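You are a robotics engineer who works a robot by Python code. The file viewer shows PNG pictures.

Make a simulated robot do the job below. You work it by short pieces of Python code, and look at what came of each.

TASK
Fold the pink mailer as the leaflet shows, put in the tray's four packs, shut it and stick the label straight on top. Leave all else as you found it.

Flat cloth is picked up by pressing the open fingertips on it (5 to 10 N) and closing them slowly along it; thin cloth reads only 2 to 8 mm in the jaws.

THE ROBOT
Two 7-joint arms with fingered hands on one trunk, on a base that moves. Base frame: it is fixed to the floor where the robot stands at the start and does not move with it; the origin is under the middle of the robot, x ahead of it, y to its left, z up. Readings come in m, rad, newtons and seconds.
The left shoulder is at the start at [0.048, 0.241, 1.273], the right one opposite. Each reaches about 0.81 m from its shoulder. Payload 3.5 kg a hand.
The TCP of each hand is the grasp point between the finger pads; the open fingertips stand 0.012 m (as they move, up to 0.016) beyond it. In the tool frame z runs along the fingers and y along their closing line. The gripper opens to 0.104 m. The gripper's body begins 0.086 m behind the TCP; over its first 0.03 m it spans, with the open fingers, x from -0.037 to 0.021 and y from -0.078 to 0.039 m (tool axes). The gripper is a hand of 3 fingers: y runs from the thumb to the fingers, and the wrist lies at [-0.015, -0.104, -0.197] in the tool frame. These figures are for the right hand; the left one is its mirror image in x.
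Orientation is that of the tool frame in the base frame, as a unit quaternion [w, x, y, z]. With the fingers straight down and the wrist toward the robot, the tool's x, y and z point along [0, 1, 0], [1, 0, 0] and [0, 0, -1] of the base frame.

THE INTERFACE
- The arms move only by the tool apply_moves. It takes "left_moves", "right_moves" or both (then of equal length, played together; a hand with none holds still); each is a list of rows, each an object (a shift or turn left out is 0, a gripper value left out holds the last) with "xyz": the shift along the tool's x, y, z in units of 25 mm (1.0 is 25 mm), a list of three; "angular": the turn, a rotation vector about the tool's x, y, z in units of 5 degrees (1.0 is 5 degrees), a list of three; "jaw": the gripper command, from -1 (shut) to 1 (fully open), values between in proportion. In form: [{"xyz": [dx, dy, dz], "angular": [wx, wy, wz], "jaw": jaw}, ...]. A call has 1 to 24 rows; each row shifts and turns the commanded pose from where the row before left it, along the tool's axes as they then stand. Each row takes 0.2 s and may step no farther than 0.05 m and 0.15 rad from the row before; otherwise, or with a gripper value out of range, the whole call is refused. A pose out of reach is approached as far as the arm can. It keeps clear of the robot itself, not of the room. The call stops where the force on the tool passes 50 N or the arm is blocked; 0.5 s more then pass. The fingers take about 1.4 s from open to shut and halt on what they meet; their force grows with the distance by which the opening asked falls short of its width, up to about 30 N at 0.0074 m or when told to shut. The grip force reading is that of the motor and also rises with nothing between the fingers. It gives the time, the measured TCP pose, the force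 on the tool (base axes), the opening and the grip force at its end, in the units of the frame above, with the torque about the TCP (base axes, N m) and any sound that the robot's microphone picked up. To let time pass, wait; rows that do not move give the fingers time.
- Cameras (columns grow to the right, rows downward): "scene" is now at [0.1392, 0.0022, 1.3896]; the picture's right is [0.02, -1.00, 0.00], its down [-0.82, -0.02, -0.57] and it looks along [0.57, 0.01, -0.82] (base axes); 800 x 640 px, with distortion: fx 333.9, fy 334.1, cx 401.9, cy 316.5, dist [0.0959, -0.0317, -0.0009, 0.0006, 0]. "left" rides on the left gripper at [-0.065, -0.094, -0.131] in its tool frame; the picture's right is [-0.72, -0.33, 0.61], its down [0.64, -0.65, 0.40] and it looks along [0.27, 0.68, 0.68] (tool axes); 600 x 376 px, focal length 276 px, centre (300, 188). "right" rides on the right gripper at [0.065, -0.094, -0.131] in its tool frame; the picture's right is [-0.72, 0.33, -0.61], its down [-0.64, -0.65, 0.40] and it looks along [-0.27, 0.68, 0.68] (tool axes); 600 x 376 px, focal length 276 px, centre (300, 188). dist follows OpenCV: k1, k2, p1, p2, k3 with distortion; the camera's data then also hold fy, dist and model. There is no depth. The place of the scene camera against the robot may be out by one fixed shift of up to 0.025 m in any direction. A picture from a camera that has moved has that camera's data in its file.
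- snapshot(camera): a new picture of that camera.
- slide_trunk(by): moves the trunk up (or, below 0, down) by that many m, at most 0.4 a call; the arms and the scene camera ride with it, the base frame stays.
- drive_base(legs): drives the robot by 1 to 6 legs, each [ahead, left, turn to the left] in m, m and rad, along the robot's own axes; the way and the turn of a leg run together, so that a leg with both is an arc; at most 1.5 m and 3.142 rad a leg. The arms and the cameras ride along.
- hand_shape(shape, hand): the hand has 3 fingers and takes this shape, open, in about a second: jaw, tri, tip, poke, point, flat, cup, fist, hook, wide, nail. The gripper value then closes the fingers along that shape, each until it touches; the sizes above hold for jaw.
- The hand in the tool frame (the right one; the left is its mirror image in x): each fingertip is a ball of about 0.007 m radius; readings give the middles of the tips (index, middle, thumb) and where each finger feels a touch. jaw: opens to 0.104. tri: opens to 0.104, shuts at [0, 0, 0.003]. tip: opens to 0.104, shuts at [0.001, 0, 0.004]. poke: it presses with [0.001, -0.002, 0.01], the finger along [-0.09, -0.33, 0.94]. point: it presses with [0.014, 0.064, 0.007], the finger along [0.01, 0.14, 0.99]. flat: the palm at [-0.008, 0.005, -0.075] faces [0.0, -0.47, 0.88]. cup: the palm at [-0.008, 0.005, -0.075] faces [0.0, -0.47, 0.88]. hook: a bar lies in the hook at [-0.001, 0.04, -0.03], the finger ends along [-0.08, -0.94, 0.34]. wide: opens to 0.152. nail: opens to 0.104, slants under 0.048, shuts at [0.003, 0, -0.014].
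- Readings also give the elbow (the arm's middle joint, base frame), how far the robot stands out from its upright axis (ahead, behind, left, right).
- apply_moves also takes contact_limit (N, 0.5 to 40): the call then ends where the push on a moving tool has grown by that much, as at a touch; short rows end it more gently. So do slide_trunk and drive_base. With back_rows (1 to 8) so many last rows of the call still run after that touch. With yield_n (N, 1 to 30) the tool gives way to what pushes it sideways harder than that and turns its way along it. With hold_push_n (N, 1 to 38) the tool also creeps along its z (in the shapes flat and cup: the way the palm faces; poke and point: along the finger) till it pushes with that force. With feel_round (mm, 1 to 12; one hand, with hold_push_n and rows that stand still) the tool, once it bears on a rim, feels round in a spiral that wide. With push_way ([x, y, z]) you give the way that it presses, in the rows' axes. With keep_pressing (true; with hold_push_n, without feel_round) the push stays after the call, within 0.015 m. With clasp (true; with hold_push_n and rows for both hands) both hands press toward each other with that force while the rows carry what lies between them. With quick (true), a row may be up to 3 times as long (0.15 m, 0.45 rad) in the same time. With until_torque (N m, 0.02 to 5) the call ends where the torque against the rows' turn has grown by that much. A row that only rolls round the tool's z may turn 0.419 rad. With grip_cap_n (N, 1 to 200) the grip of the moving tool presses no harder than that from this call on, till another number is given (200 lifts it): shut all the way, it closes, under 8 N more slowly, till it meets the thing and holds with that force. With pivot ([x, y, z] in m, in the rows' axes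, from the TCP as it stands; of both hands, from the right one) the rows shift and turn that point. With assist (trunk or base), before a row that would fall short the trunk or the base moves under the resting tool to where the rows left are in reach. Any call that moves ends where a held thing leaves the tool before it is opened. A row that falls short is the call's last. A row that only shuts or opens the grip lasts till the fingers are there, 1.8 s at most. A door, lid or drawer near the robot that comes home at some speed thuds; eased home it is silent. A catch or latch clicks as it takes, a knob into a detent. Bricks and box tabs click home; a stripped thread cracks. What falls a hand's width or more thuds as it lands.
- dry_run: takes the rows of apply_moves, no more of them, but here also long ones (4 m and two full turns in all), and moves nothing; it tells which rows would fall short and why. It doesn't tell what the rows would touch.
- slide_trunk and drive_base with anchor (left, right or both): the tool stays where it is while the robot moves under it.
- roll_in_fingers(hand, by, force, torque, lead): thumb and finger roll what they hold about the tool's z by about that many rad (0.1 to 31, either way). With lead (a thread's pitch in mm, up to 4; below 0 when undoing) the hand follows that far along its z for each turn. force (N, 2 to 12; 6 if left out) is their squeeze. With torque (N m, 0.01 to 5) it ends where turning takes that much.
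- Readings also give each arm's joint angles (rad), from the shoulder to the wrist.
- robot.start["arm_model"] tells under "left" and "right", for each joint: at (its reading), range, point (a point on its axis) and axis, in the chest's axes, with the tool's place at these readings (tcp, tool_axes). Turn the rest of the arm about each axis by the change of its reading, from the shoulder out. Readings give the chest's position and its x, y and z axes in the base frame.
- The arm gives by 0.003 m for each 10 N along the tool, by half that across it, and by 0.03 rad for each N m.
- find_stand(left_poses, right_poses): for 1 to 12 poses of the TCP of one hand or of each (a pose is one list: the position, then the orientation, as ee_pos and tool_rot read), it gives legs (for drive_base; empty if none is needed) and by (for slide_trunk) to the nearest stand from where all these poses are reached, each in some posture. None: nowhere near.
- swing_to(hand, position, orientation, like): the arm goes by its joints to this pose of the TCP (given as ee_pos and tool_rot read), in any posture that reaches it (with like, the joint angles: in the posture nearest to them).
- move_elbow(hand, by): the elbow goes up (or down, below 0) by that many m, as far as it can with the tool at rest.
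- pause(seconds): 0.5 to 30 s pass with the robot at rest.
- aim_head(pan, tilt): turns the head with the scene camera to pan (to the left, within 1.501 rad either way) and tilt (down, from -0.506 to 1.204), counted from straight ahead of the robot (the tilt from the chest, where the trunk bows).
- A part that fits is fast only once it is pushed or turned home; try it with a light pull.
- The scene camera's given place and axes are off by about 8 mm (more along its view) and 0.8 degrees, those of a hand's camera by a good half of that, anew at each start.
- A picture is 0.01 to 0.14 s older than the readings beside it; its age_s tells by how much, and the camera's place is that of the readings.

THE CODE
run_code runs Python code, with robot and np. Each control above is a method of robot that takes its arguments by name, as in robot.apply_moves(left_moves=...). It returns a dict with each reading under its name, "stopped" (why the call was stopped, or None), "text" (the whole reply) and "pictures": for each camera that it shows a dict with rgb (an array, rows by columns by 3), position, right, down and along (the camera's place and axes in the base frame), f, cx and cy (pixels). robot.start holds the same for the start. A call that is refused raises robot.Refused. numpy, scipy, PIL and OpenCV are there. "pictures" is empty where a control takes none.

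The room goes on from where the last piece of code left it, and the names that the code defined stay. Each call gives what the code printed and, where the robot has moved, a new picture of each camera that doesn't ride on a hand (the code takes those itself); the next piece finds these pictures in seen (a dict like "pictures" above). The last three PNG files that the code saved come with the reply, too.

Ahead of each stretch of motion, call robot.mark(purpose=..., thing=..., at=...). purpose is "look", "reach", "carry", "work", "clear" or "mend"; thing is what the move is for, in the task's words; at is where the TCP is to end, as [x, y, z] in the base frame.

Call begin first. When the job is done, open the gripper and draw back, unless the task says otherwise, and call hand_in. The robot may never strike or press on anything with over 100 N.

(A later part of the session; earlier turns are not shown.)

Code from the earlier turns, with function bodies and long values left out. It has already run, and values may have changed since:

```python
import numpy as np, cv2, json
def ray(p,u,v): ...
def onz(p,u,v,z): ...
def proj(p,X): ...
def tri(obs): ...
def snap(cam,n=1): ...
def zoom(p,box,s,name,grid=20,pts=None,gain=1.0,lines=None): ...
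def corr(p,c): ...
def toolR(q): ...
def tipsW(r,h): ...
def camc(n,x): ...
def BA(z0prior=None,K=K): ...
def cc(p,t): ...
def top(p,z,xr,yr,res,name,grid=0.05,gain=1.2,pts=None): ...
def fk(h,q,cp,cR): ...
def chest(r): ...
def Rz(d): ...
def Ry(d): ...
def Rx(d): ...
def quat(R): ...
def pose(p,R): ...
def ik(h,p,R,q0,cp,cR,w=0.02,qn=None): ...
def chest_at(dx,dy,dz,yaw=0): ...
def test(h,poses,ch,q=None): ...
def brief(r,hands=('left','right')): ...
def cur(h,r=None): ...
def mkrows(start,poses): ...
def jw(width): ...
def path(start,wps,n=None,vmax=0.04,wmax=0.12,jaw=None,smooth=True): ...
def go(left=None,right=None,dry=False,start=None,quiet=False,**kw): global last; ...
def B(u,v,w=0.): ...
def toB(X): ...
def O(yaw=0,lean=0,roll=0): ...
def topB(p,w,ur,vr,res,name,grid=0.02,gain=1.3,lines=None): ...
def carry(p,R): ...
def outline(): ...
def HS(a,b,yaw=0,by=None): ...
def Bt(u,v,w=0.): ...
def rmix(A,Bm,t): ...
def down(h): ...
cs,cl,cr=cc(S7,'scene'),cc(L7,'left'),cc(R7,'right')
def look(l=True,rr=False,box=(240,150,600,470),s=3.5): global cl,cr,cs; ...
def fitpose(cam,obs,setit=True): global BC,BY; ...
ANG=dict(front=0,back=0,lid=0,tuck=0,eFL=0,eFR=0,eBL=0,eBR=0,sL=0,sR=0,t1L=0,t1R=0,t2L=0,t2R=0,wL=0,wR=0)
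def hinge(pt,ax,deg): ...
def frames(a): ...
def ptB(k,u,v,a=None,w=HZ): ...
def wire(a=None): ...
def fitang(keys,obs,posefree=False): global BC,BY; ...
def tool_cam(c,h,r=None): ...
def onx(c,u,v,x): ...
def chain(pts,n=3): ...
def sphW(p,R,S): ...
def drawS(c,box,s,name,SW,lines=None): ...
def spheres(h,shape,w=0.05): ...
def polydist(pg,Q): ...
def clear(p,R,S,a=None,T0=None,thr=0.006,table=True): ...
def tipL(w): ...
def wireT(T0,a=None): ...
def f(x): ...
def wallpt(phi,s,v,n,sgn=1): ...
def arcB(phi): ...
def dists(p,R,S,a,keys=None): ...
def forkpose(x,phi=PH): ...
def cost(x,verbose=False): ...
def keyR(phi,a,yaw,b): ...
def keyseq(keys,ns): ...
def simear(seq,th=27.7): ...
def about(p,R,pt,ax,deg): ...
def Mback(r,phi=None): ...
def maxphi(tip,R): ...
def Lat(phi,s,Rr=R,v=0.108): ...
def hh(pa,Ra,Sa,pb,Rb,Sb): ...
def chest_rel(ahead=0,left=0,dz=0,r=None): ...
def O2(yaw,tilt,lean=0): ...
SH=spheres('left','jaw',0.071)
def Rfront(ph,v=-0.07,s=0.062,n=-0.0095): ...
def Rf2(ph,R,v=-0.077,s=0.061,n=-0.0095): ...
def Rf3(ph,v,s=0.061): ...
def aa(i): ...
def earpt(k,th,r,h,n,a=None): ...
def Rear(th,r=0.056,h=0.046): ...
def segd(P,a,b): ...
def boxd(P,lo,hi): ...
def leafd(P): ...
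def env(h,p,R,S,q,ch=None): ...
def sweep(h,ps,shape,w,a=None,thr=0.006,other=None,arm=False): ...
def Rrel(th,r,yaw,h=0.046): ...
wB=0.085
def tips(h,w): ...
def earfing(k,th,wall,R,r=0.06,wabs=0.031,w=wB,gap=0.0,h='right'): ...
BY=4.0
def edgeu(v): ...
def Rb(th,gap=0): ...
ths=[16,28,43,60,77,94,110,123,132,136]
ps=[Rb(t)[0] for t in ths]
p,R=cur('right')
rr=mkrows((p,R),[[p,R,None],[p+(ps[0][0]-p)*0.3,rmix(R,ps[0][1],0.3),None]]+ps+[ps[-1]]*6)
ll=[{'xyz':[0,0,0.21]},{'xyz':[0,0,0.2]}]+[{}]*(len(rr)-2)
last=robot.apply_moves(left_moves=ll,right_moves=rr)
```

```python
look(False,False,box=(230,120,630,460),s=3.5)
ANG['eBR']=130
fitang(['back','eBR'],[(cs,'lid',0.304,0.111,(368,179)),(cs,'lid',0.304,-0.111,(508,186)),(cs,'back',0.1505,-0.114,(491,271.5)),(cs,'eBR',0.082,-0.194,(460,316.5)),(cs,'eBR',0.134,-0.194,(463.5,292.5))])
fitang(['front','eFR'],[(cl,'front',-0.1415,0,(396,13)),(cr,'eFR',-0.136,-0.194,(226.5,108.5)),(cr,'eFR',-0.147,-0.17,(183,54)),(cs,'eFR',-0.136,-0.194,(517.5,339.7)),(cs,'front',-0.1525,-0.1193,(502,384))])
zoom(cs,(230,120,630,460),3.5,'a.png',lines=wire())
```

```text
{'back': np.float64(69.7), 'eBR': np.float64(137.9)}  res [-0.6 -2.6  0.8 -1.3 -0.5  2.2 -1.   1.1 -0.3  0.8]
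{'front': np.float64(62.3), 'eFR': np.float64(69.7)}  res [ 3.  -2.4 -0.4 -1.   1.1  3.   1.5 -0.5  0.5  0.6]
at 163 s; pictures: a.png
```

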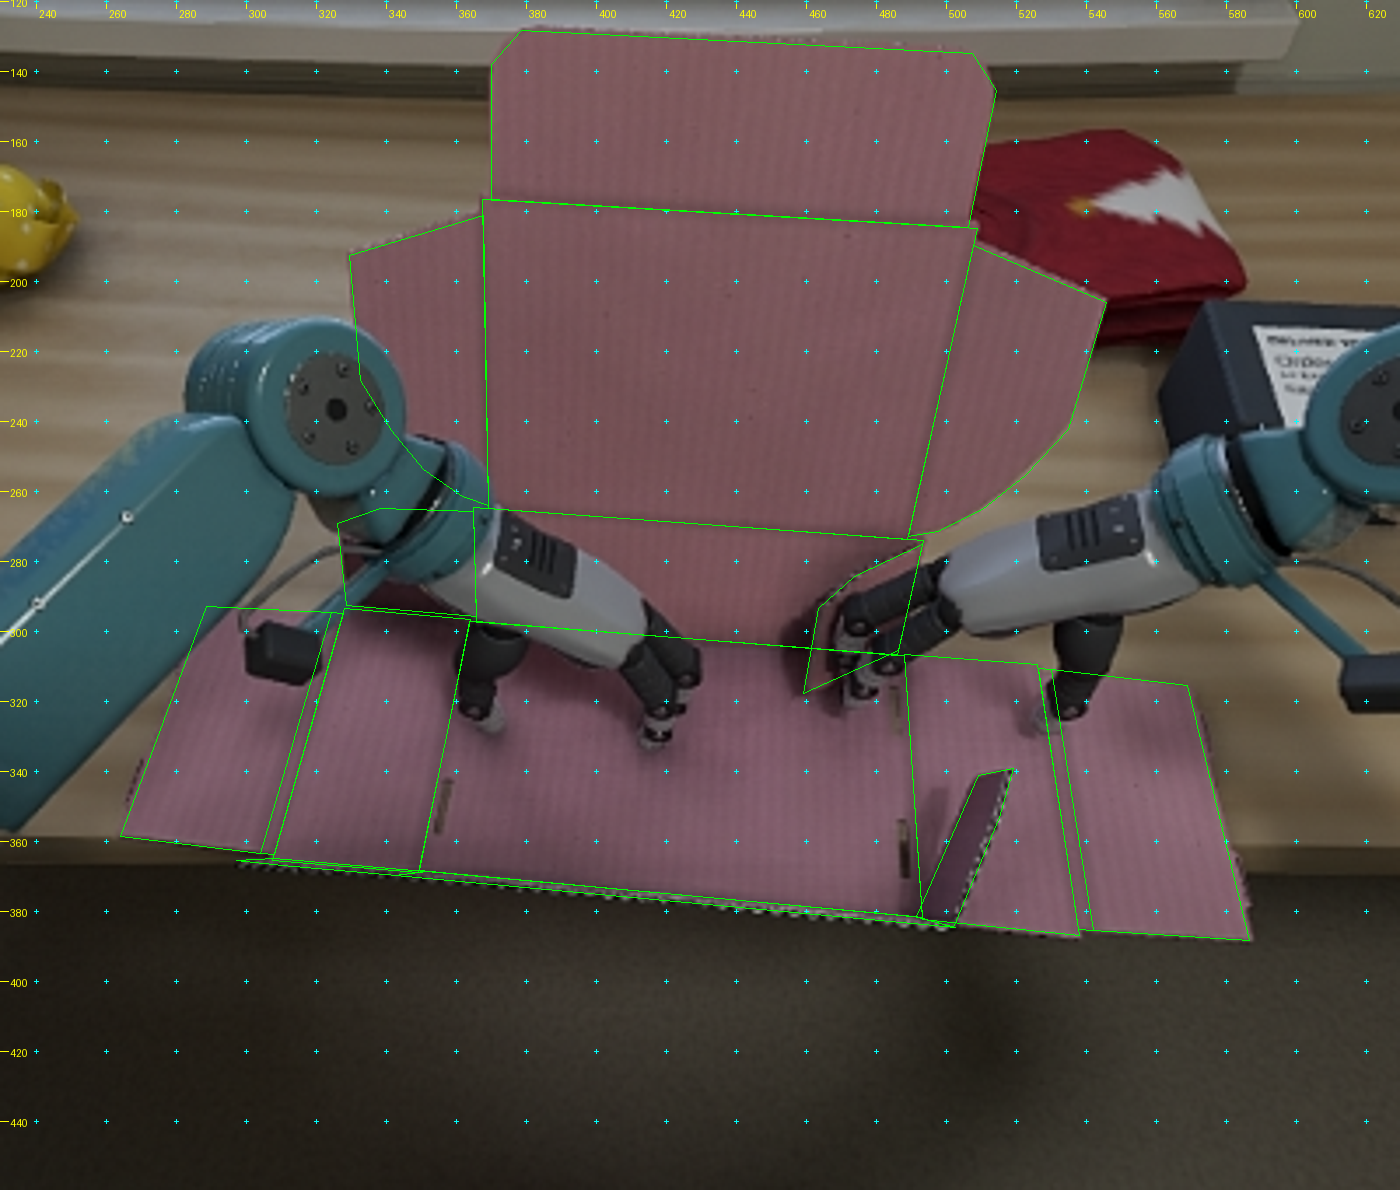

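```python
ANG.update(eBR=70,eFR=70,front=62,back=70)
def SA(sd,sig,psi,a=None,f=0.5):
    a=dict(a or ANG); a['s'+sd]=sig; a['t1'+sd]=psi*f; a['t2'+sd]=psi*(1-f)
    e=np.interp(sig,[50,90],[0,1])
    for k in('eF','eB'): a[k+sd]=a[k+sd]+(max(90,a[k+sd])-a[k+sd])*e
    return a
def pinch(sd,sig,psi,lam,u=-0.056,vv=0.256,jaw=None):
    g=1 if sd=='L' else -1; a=SA(sd,sig,psi); R=O(-90*g,lam)
    return [B(*ptB('t2'+sd,u,g*vv,a,w=0.001))-R@np.array([0,0,0.0035]),R,jaw],a
spec=[(0,0,45),(0,8,40),(0,18,32),(0,29,24),(0,40,16),(0,52,9),(0,66,5),(0,82,5),(0,98,5),(0,110,5),(0,115,5),(8,108,5),(22,94,5),(38,78,5),(54,62,5),(66,50,5),(72,45,5)]
PP=[pinch('R',*s,jaw=jw(0.006)) for s in spec]
sweep('right',[q[0] for q in PP],'jaw',0.006,a=lambda i:PP[i][1],thr=0.008,other=(*cur('left'),SH),arm=True)
# way there
def Rb2(th,r,wabs=0.031): return earfing('eBR',th,70,O(89,np.interp(th,[70,135],[12,7])),r=r,wabs=wabs)
rel=[Rb2(128,0.06)[0],Rb2(112,0.061,0.032)[0],Rb2(94,0.063,0.034)[0],Rb2(76,0.066,0.038)[0]]
p1,R1,_=PP[0][0]
way=path(rel[-1][:2],[(B(0.012,-0.235,0.045),O(90,22)),(B(-0.045,-0.281,0.03),O(90,40)),(p1+Rz(BY)@[0,-0.024,0.002],R1),(p1,R1)],vmax=0.024,smooth=False)
for i,q in enumerate(way): q[2]=jw(max(0.035,0.075-0.012*i))
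sweep('right',rel+way,'jaw',wB,a=lambda i:dict(ANG,eBR=[128,112,94,76][i] if i<4 else 70),thr=0.01,arm=True)
```

```text
0 [-0.056 -0.258  0.003] t2R:t1_[-3] | i5-m3 249 | armtable 21 q4 1.04 q6 -1.73
1 [-0.056 -0.258  0.012] t2R:t1_[-2] | i6-m3 246 | armtable 47 q4 1.19 q6 -1.66
2 [-0.056 -0.255  0.022] t2R:t1_[-2] | i6-m5 239 |  q4 1.38 q6 -1.58
3 [-0.056 -0.251  0.032] t2R:t1_[-1] | i6-m6 229 |  q4 1.54 q6 -1.52
4 [-0.056 -0.245  0.041] t2R:t1_[0] | i6-m6 217 |  q4 1.68 q6 -1.49
5 [-0.056 -0.236  0.05 ] t2R:i0+[1] | i6-m6 205 |  q4 1.79 q6 -1.49
6 [-0.056 -0.224  0.058] t2R:m0+[2] | i6-m6 192 |  q4 1.85 q6 -1.50
7 [-0.056 -0.21   0.063] t2R:m0+[3] | i6-m6 179 |  q4 1.88 q6 -1.51
8 [-0.056 -0.194  0.064] t2R:i0+[3] | i6-m6 165 |  q4 1.90 q6 -1.50
9 [-0.056 -0.182  0.062] eFR:m5_[0] t2R:i0+[2] | i6-m6 154 |  q4 1.90 q6 -1.50
10 [-0.056 -0.178  0.06 ] eFR:m4_[-4] t2R:i0+[2] | i6-m6 150 |  q4 1.90 q6 -1.49
11 [-0.056 -0.176  0.07 ] eFR:m3_[-2] t2R:i0+[2] | i6-m6 151 |  q4 1.92 q6 -1.51
12 [-0.056 -0.17   0.088] eFR:m1_[4] t2R:i0+[2] | i7-m6 152 |  q4 1.95 q6 -1.53
13 [-0.056 -0.159  0.105] t2R:i0+[2] | knuck-m6 146 |  q4 1.98 q6 -1.56
14 [-0.056 -0.144  0.12 ] t2R:i0+[2] | knuck-m6 136 |  q4 2.01 q6 -1.58
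15 [-0.056 -0.13   0.127] t2R:i0+[2] | knuck-m6 127 |  q4 2.02 q6 -1.59
16 [-0.056 -0.122  0.13 ] t2R:i0+[2] | knuck-m6 121 |  q4 2.02 q6 -1.59
0 [ 0.033 -0.146  0.03 ] eBR:m0_[0] TABLE:t0[14]  |  q4 1.44 q6 -1.36
1 [ 0.029 -0.159  0.029] eBR:m0_[0] t2R:t0+[9] TABLE:t0[11]  |  q4 1.44 q6 -1.36
2 [ 0.028 -0.173  0.029] eBR:m0_[0] t2R:t0+[8] TABLE:t0[10]  |  q4 1.43 q6 -1.37
3 [ 0.031 -0.193  0.032] eBR:i3_[-1] t2R:t0+[10] TABLE:t0[12]  |  q4 1.39 q6 -1.39
4 [ 0.022 -0.212  0.038]   |  q4 1.36 q6 -1.42
5 [ 0.014 -0.231  0.044]   |  q4 1.33 q6 -1.47
6 [-0.001 -0.246  0.042]   |  q4 1.29 q6 -1.50
7 [-0.018 -0.259  0.037] TABLE:t0[13]  |  q4 1.25 q6 -1.55
8 [-0.034 -0.272  0.033] TABLE:t0[13]  |  q4 1.18 q6 -1.61
9 [-0.048 -0.281  0.023]   | armtable 53 q4 1.09 q6 -1.68
10 [-0.056 -0.28   0.005]   | armtable 23 q4 0.96 q6 -1.74
11 [-0.056 -0.258  0.003] t2R:t1_[8]  | armtable 21 q4 1.03 q6 -1.68
at 163 s; pictures: none, as the robot has not moved
```

```python
p1,R1,_=pinch('R',0,0,43)[0]
way=path(rel[-1][:2],[(B(0.012,-0.235,0.045),O(90,21)),(B(-0.045,-0.281,0.031),O(90,39)),(p1+Rz(BY)@[0,-0.025,0.003],R1),(p1+Rz(BY)@[0,-0.003,0],R1),(p1,R1)],vmax=0.021,smooth=False)
for i,q in enumerate(way): q[2]=jw(max(0.034,0.075-0.012*i))
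way.append([p1,R1,None])
sweep('right',way[-6:],'jaw',0.034,thr=0.01)
robot.mark(purpose='reach',thing='right inner wall of the pink mailer',at=[float(v) for v in p1])
r=go(right=rel+way); print(r.get('right_touch'),r['right_fingertips'],r['right_elbow'])
look(True,True,box=(330,220,680,460),s=4)
```

```text
0 [-0.025 -0.265  0.036] TABLE:t0[13]  
1 [-0.04  -0.277  0.032]   
2 [-0.05  -0.282  0.019]   
3 [-0.056 -0.278  0.006]   
4 [-0.056 -0.258  0.004] t2R:t1_[7]  
5 [-0.056 -0.258  0.004] t2R:t1_[7]  
t 165.8 stopped: None
right [ 0.424 -0.311  0.787] [0.011, 0.025, 0.93, 0.366] F [0.1, 0.2, 0.4] M [0.05, 0.0, -0.01] w 0.0325 gf 0.0 q [0.323, 0.66, -0.105, 1.107, 2.063, -1.641, -1.84]
  * left_touch [None, [0.0081, 0.0439, 0.0123], [-0.0048, -0.0481, 0.0118]]
  * right joints allow a turn about the tool's z of [1.396, -1.396]
None [[0.006, 0.0246, 0.004], [-0.0107, 0.0235, 0.0042], [-0.0003, -0.0238, 0.0035]] [0.1703, -0.4589, 0.9493]
at 166 s; pictures: scene, a.png, b.png, c.png
```

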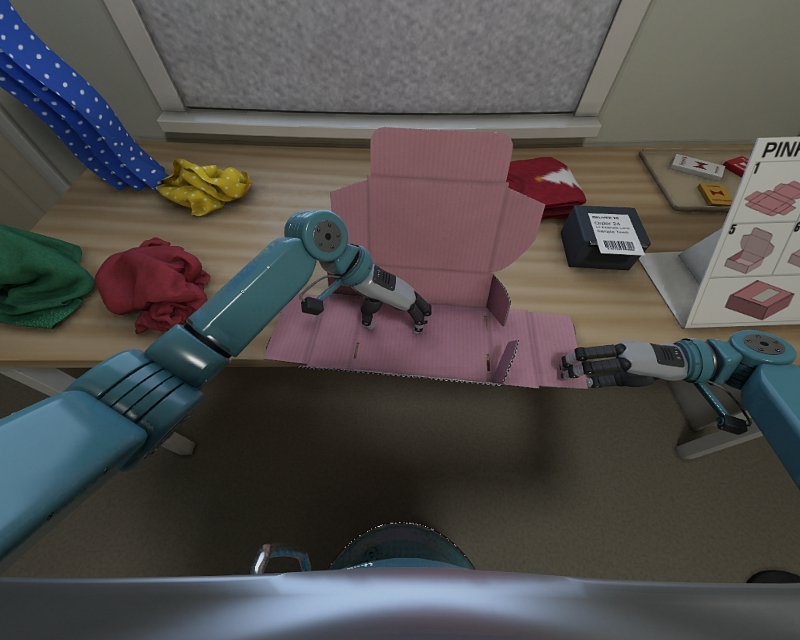

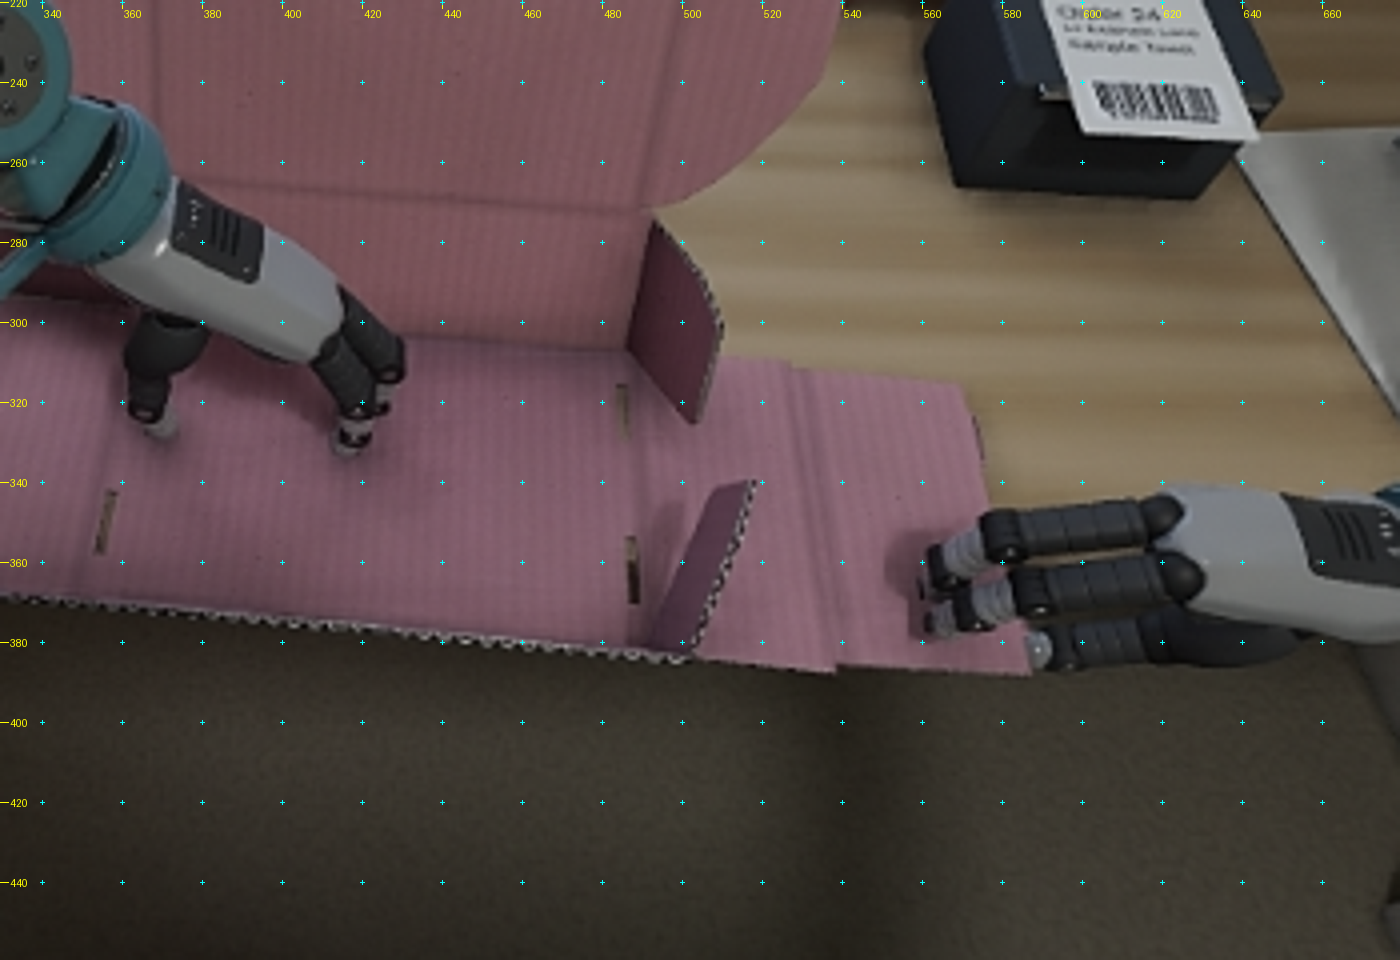

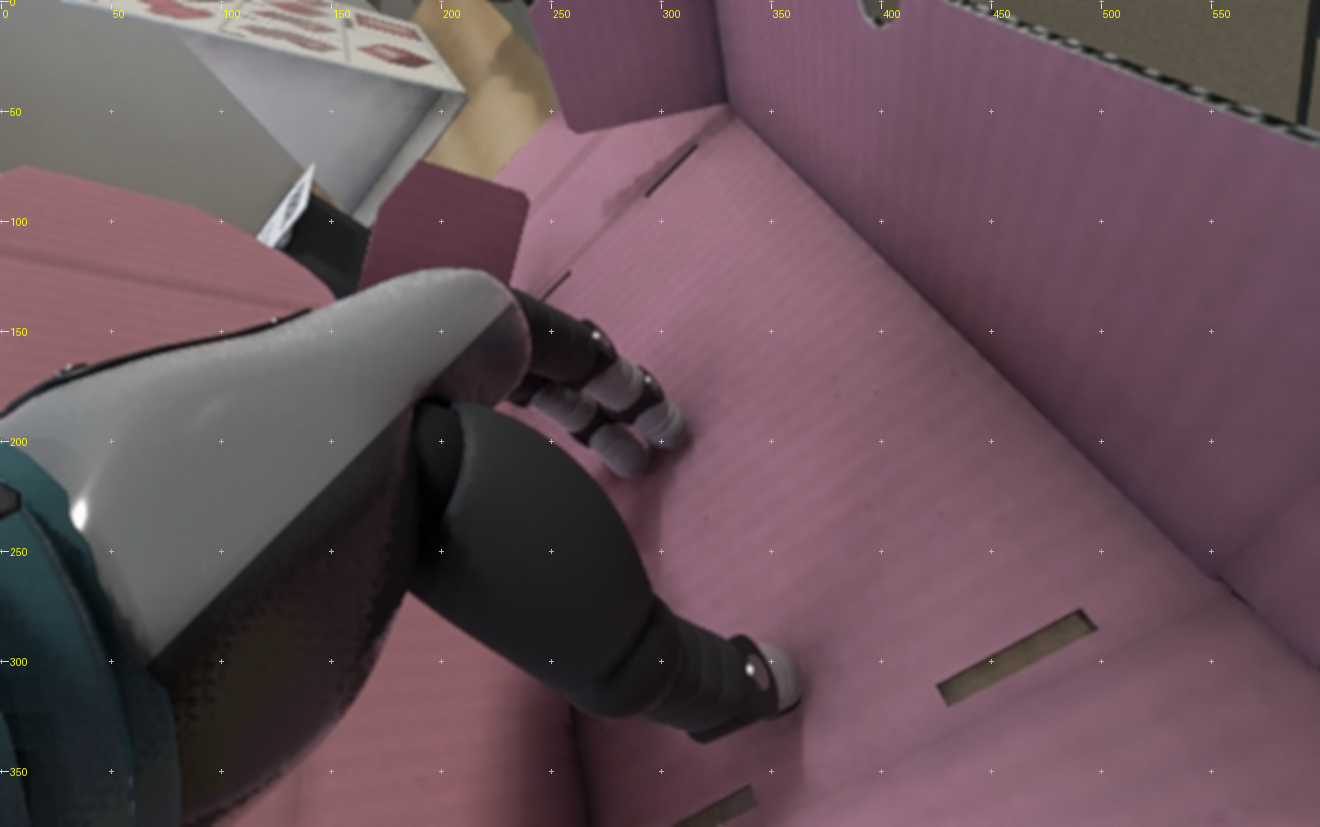

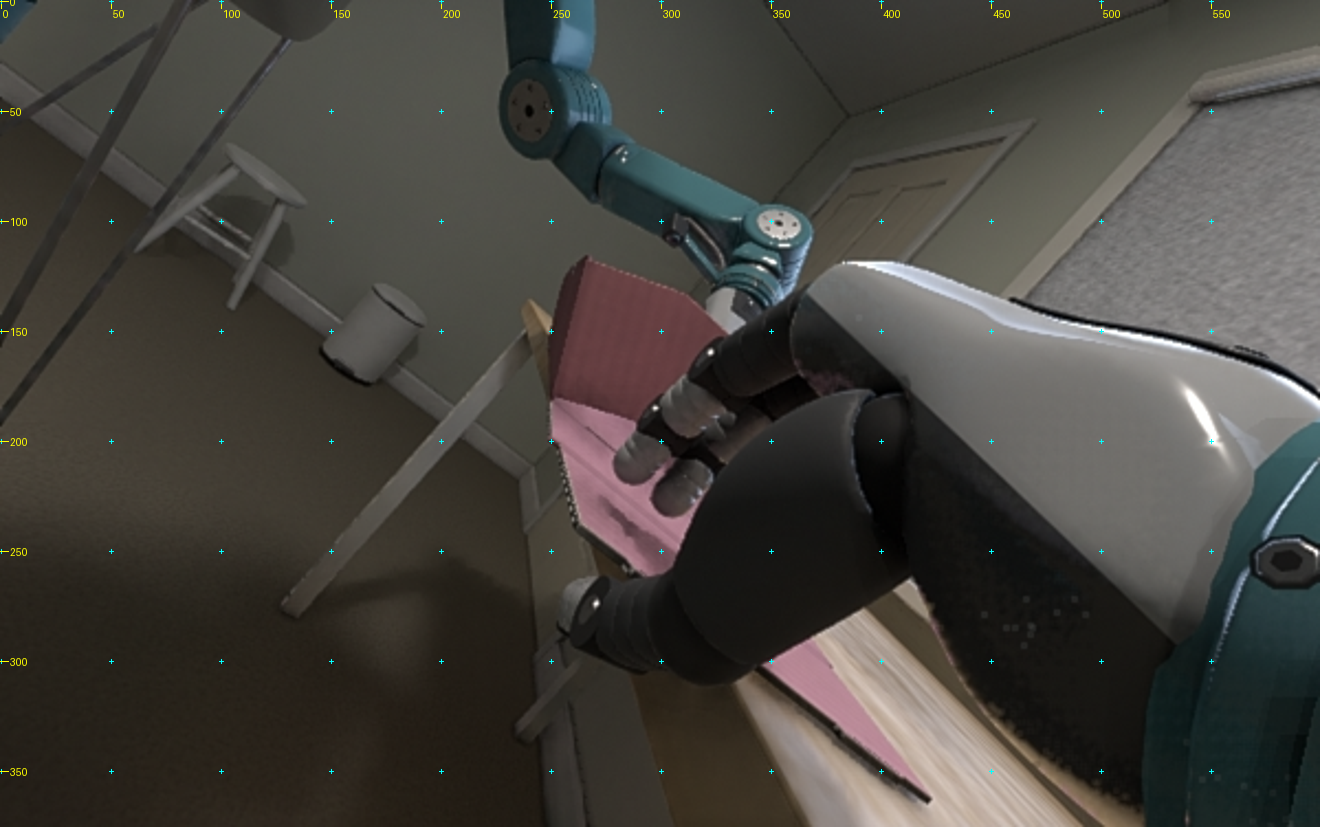

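```python
print(toB(cur('right')[0]),toB(p1))
spec=[(0,0,43),(0,0,42),(0,3,40),(0,9,36),(0,17,30),(0,27,23),(0,38,16),(0,50,10),(0,62,6)]
ps=[pinch('R',*s,vv=0.255,jaw=-1)[0] for s in spec]
robot.mark(purpose='work',thing='right inner wall of the pink mailer',at=[float(v) for v in pinch('R',0,110,5)[0][0]])
r=go(right=ps,grip_cap_n=15); print(r['right_fingertips'],r['left_ft_force'])
look(True,True,box=(330,220,680,460),s=4)
```

```text
[-0.0562 -0.2578  0.007 ] [-0.056  -0.2584  0.0036]
t 168.2 stopped: None
right [ 0.4265 -0.2831  0.834 ] [-0.001, 0.025, 0.998, 0.054] F [-1.3, -2.6, 1.9] M [0.12, 0.0, -0.03] w 0.0098 gf 14.9 q [0.377, 0.892, -0.316, 1.829, 1.593, -1.356, -1.108]
  * left_touch [None, [0.0084, 0.0428, 0.0123], [-0.0046, -0.0493, 0.0111]]
  * right_touch [[0.0049, 0.0029, 0.0048], [-0.0115, 0.0033, 0.0053], [-0.0003, -0.0064, -0.0071]]
  * right joints allow a turn about the tool's z of [2.618, -2.618]
[[0.0049, 0.0073, 0.0026], [-0.0104, 0.0086, 0.0015], [-0.0001, -0.0092, 0.0009]] [0.4, -0.9, 13.9]
at 169 s; pictures: scene, a.png, b.png, c.png
```

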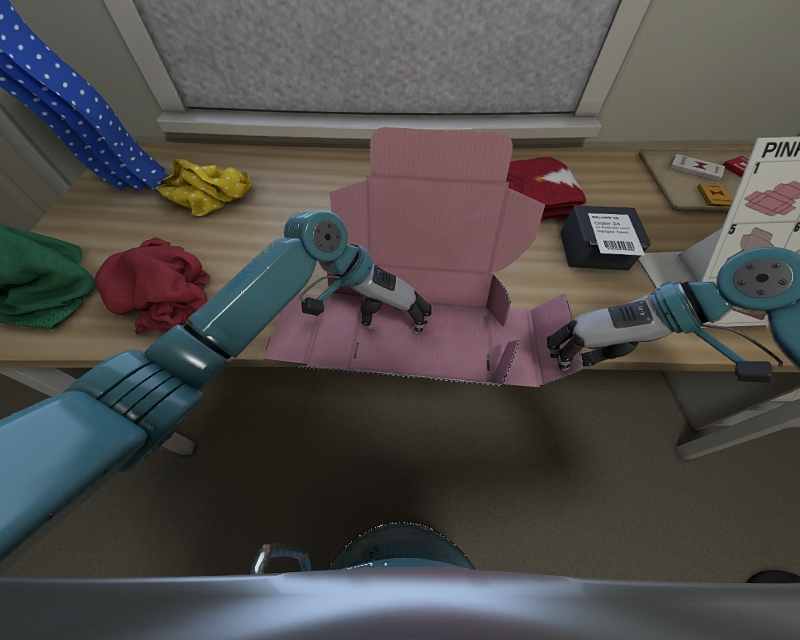

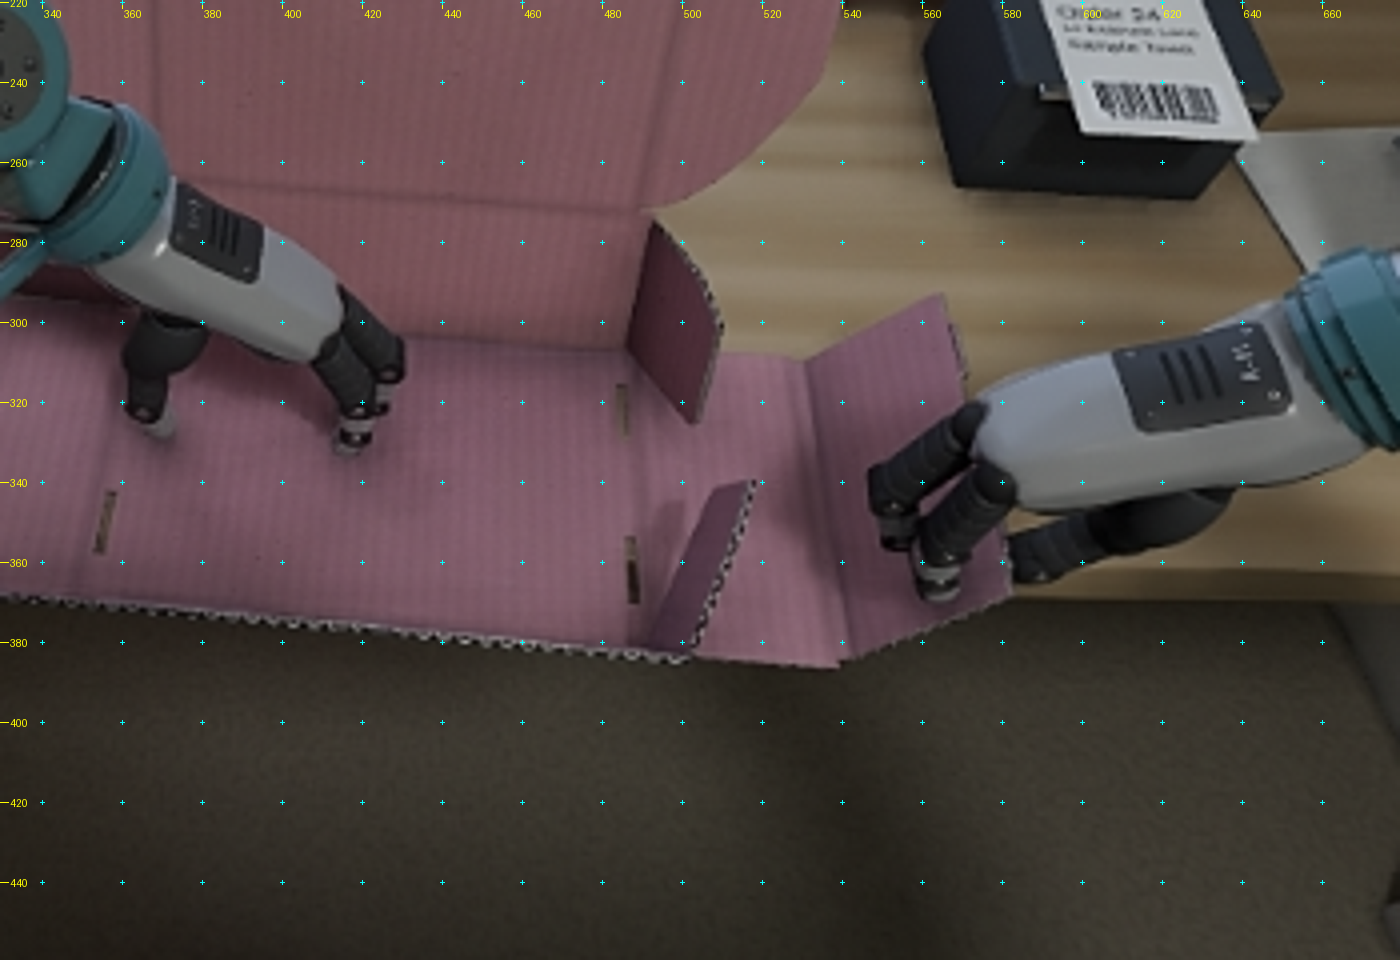

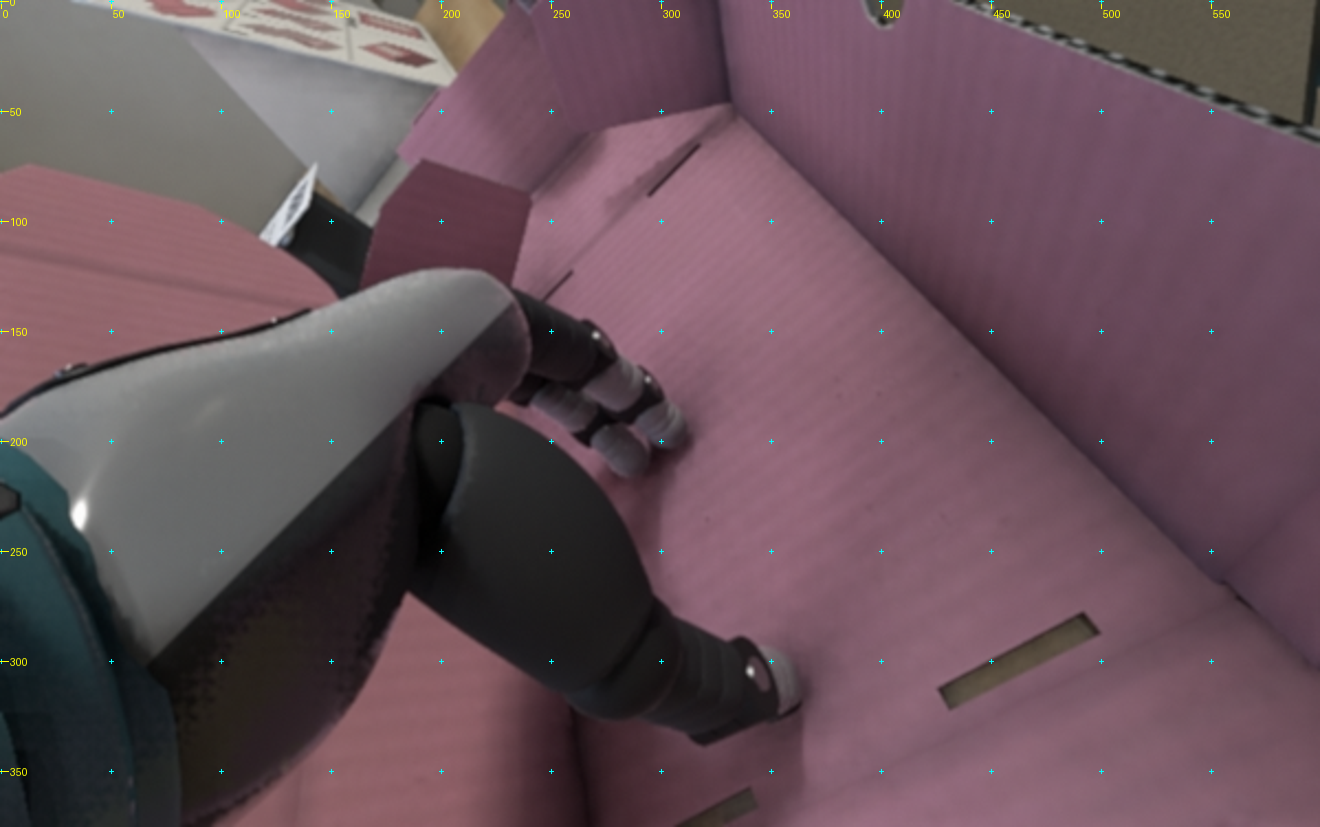

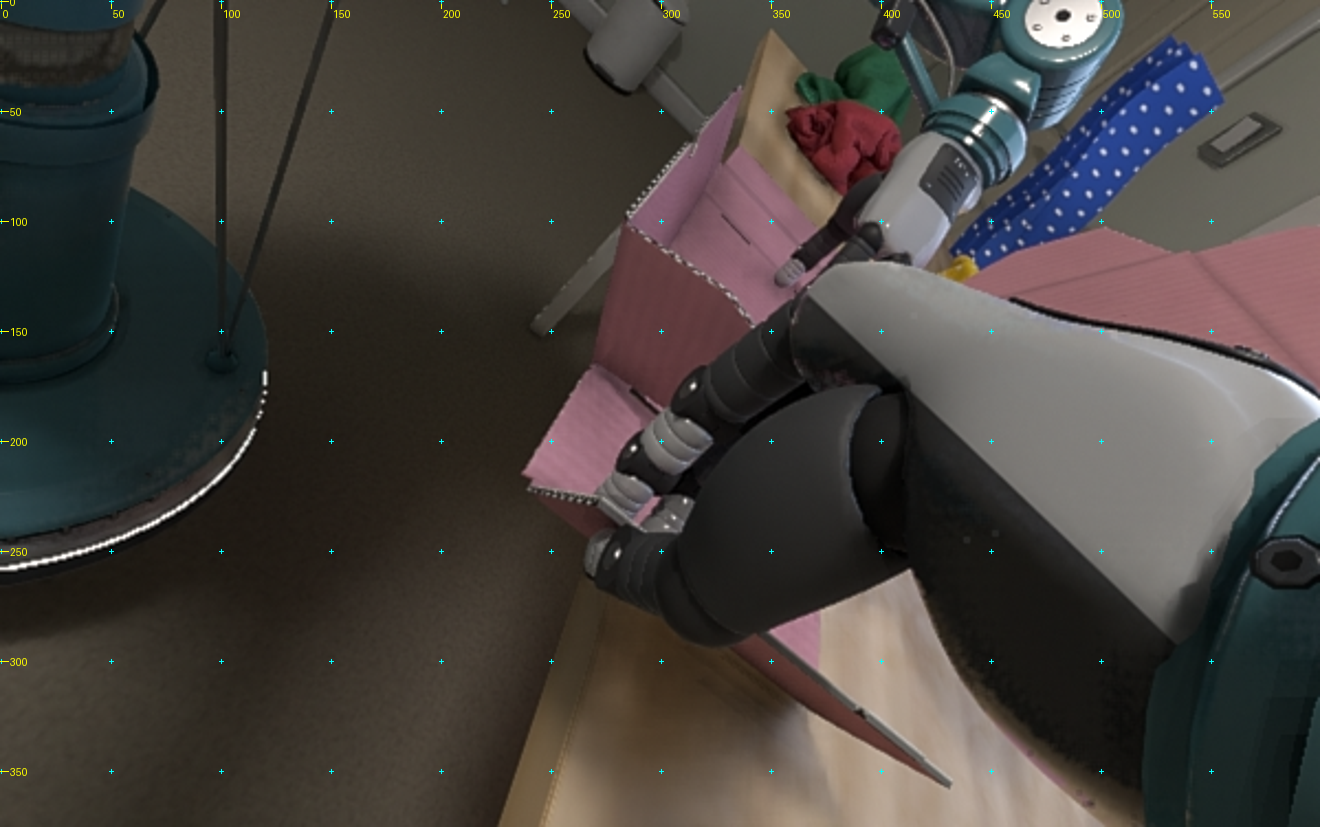

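```python
ANG.update(sR=2,t1R=10,t2R=48)
fitang(['sR','t2R'],[(cs,'t2R',0.0737,-0.273,(565,293.3)),(cs,'t2R',-0.0742,-0.273,(582.5,368.5)),(cs,'sR',-0.08,-0.1955,(538.5,386)),(cr,'t2R',0.0737,-0.273,(431.5,356)),(cr,'sR',-0.08,-0.1955,(237,214.5))])
def inpanel(k,P,a=None):
    M=frames(a or ANG)[k]; return np.round((toB(P)-M[:3,3])@M[:3,:3],4)
print([inpanel('t2R',t) for t in tipsW(last,'right')],inpanel('t2R',cur('right')[0]+cur('right')[1]@[0,0,0.0035]))
fitang(['back','eBR'],[(cs,'lid',0.304,0.111,(368,178)),(cs,'back',0.1505,-0.114,(491,271.5)),(cs,'eBR',0.082,-0.194,(503,325.3)),(cs,'eBR',0.134,-0.194,(510,301))])
zoom(cr,(0,0,600,376),2.2,'c.png',lines=wire(),grid=50)
```

```text
{'sR': np.float64(2.3), 't2R': np.float64(46.1)}  res [-1.  -0.8 -0.1  0.5 -0.2  0.  -1.3 -0.2  3.8  0.9]
[array([-0.06  , -0.252 ,  0.0089]), array([-0.0447, -0.2524,  0.0106]), array([-0.055 , -0.2606, -0.0052])] [-0.0551 -0.2543  0.002 ]
{'back': np.float64(67.3), 'eBR': np.float64(74.0)}  res [ 0.1 -2.8 -0.9  1.5  0.3  1.4 -0.2  0.2]
at 169 s; pictures: c.png
```

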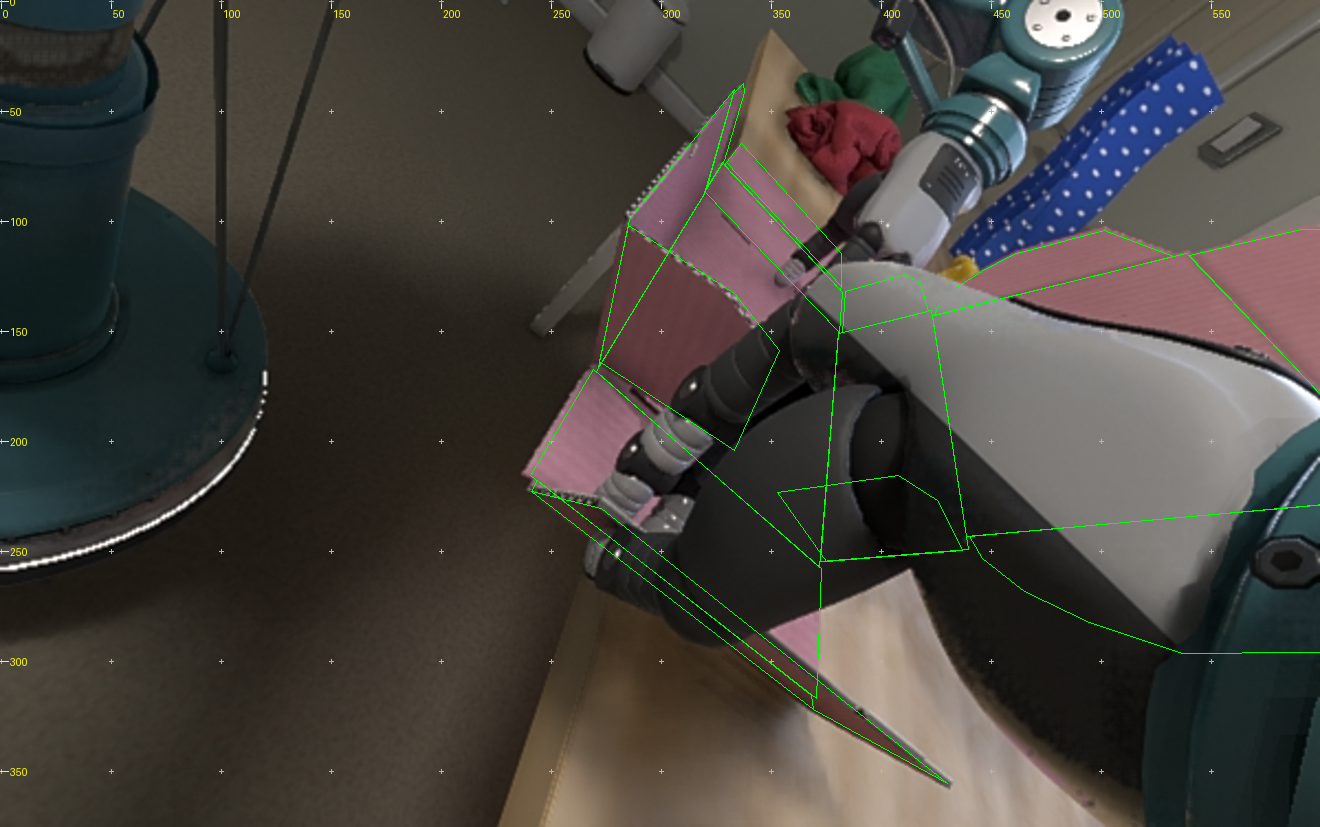

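```python
def pinch(sd,sig,psi,lam,u=-0.0555,vv=0.2545,jaw=None,f=0.25):
    g=1 if sd=='L' else -1; a=SA(sd,sig,psi,f=f); R=O(-90*g,lam)
    return [B(*ptB('t2'+sd,u,g*vv,a,w=0.0015))-R@np.array([0,0,0.0035]),R,jaw],a
spec=[(2,66,5),(2,82,5),(2,98,5),(2,109,5),(3,112,5),(10,108,4),(22,98,2),(36,86,0),(50,73,-2),(63,61,-3),(73,53,-4),(76,52,-4)]
ps=[pinch('R',*s)[0] for s in spec]
robot.mark(purpose='work',thing='right side wall of the pink mailer',at=[float(v) for v in ps[-1][0]])
r=go(right=ps); print(r['right_fingertips'],r['left_ft_force'])
look(True,True,box=(330,220,680,460),s=4)
```

```text
t 171.4 stopped: None
right [ 0.4306 -0.161   0.9042] [0.003, 0.028, 0.999, -0.041] F [1.0, -2.5, 3.0] M [-0.23, 0.01, -0.06] w 0.0045 gf 14.2 q [0.775, 0.63, -0.616, 2.032, 1.278, -1.58, -0.522]
  * left_touch [None, [0.0083, 0.0428, 0.0123], [-0.0032, -0.048, 0.011]]
  * right_touch [[0.0079, 0.0087, -0.0139], [-0.0094, 0.0013, 0.0015], [-0.0006, -0.0046, 0.0028]]
  * right joints allow a turn about the tool's z of [1.571, -2.967]
[[0.0055, 0.0054, 0.0032], [-0.0102, 0.0048, 0.0028], [-0.0003, -0.0067, 0.0014]] [-2.2, -0.6, 15.2]
at 171 s; pictures: scene, a.png, b.png, c.png
```

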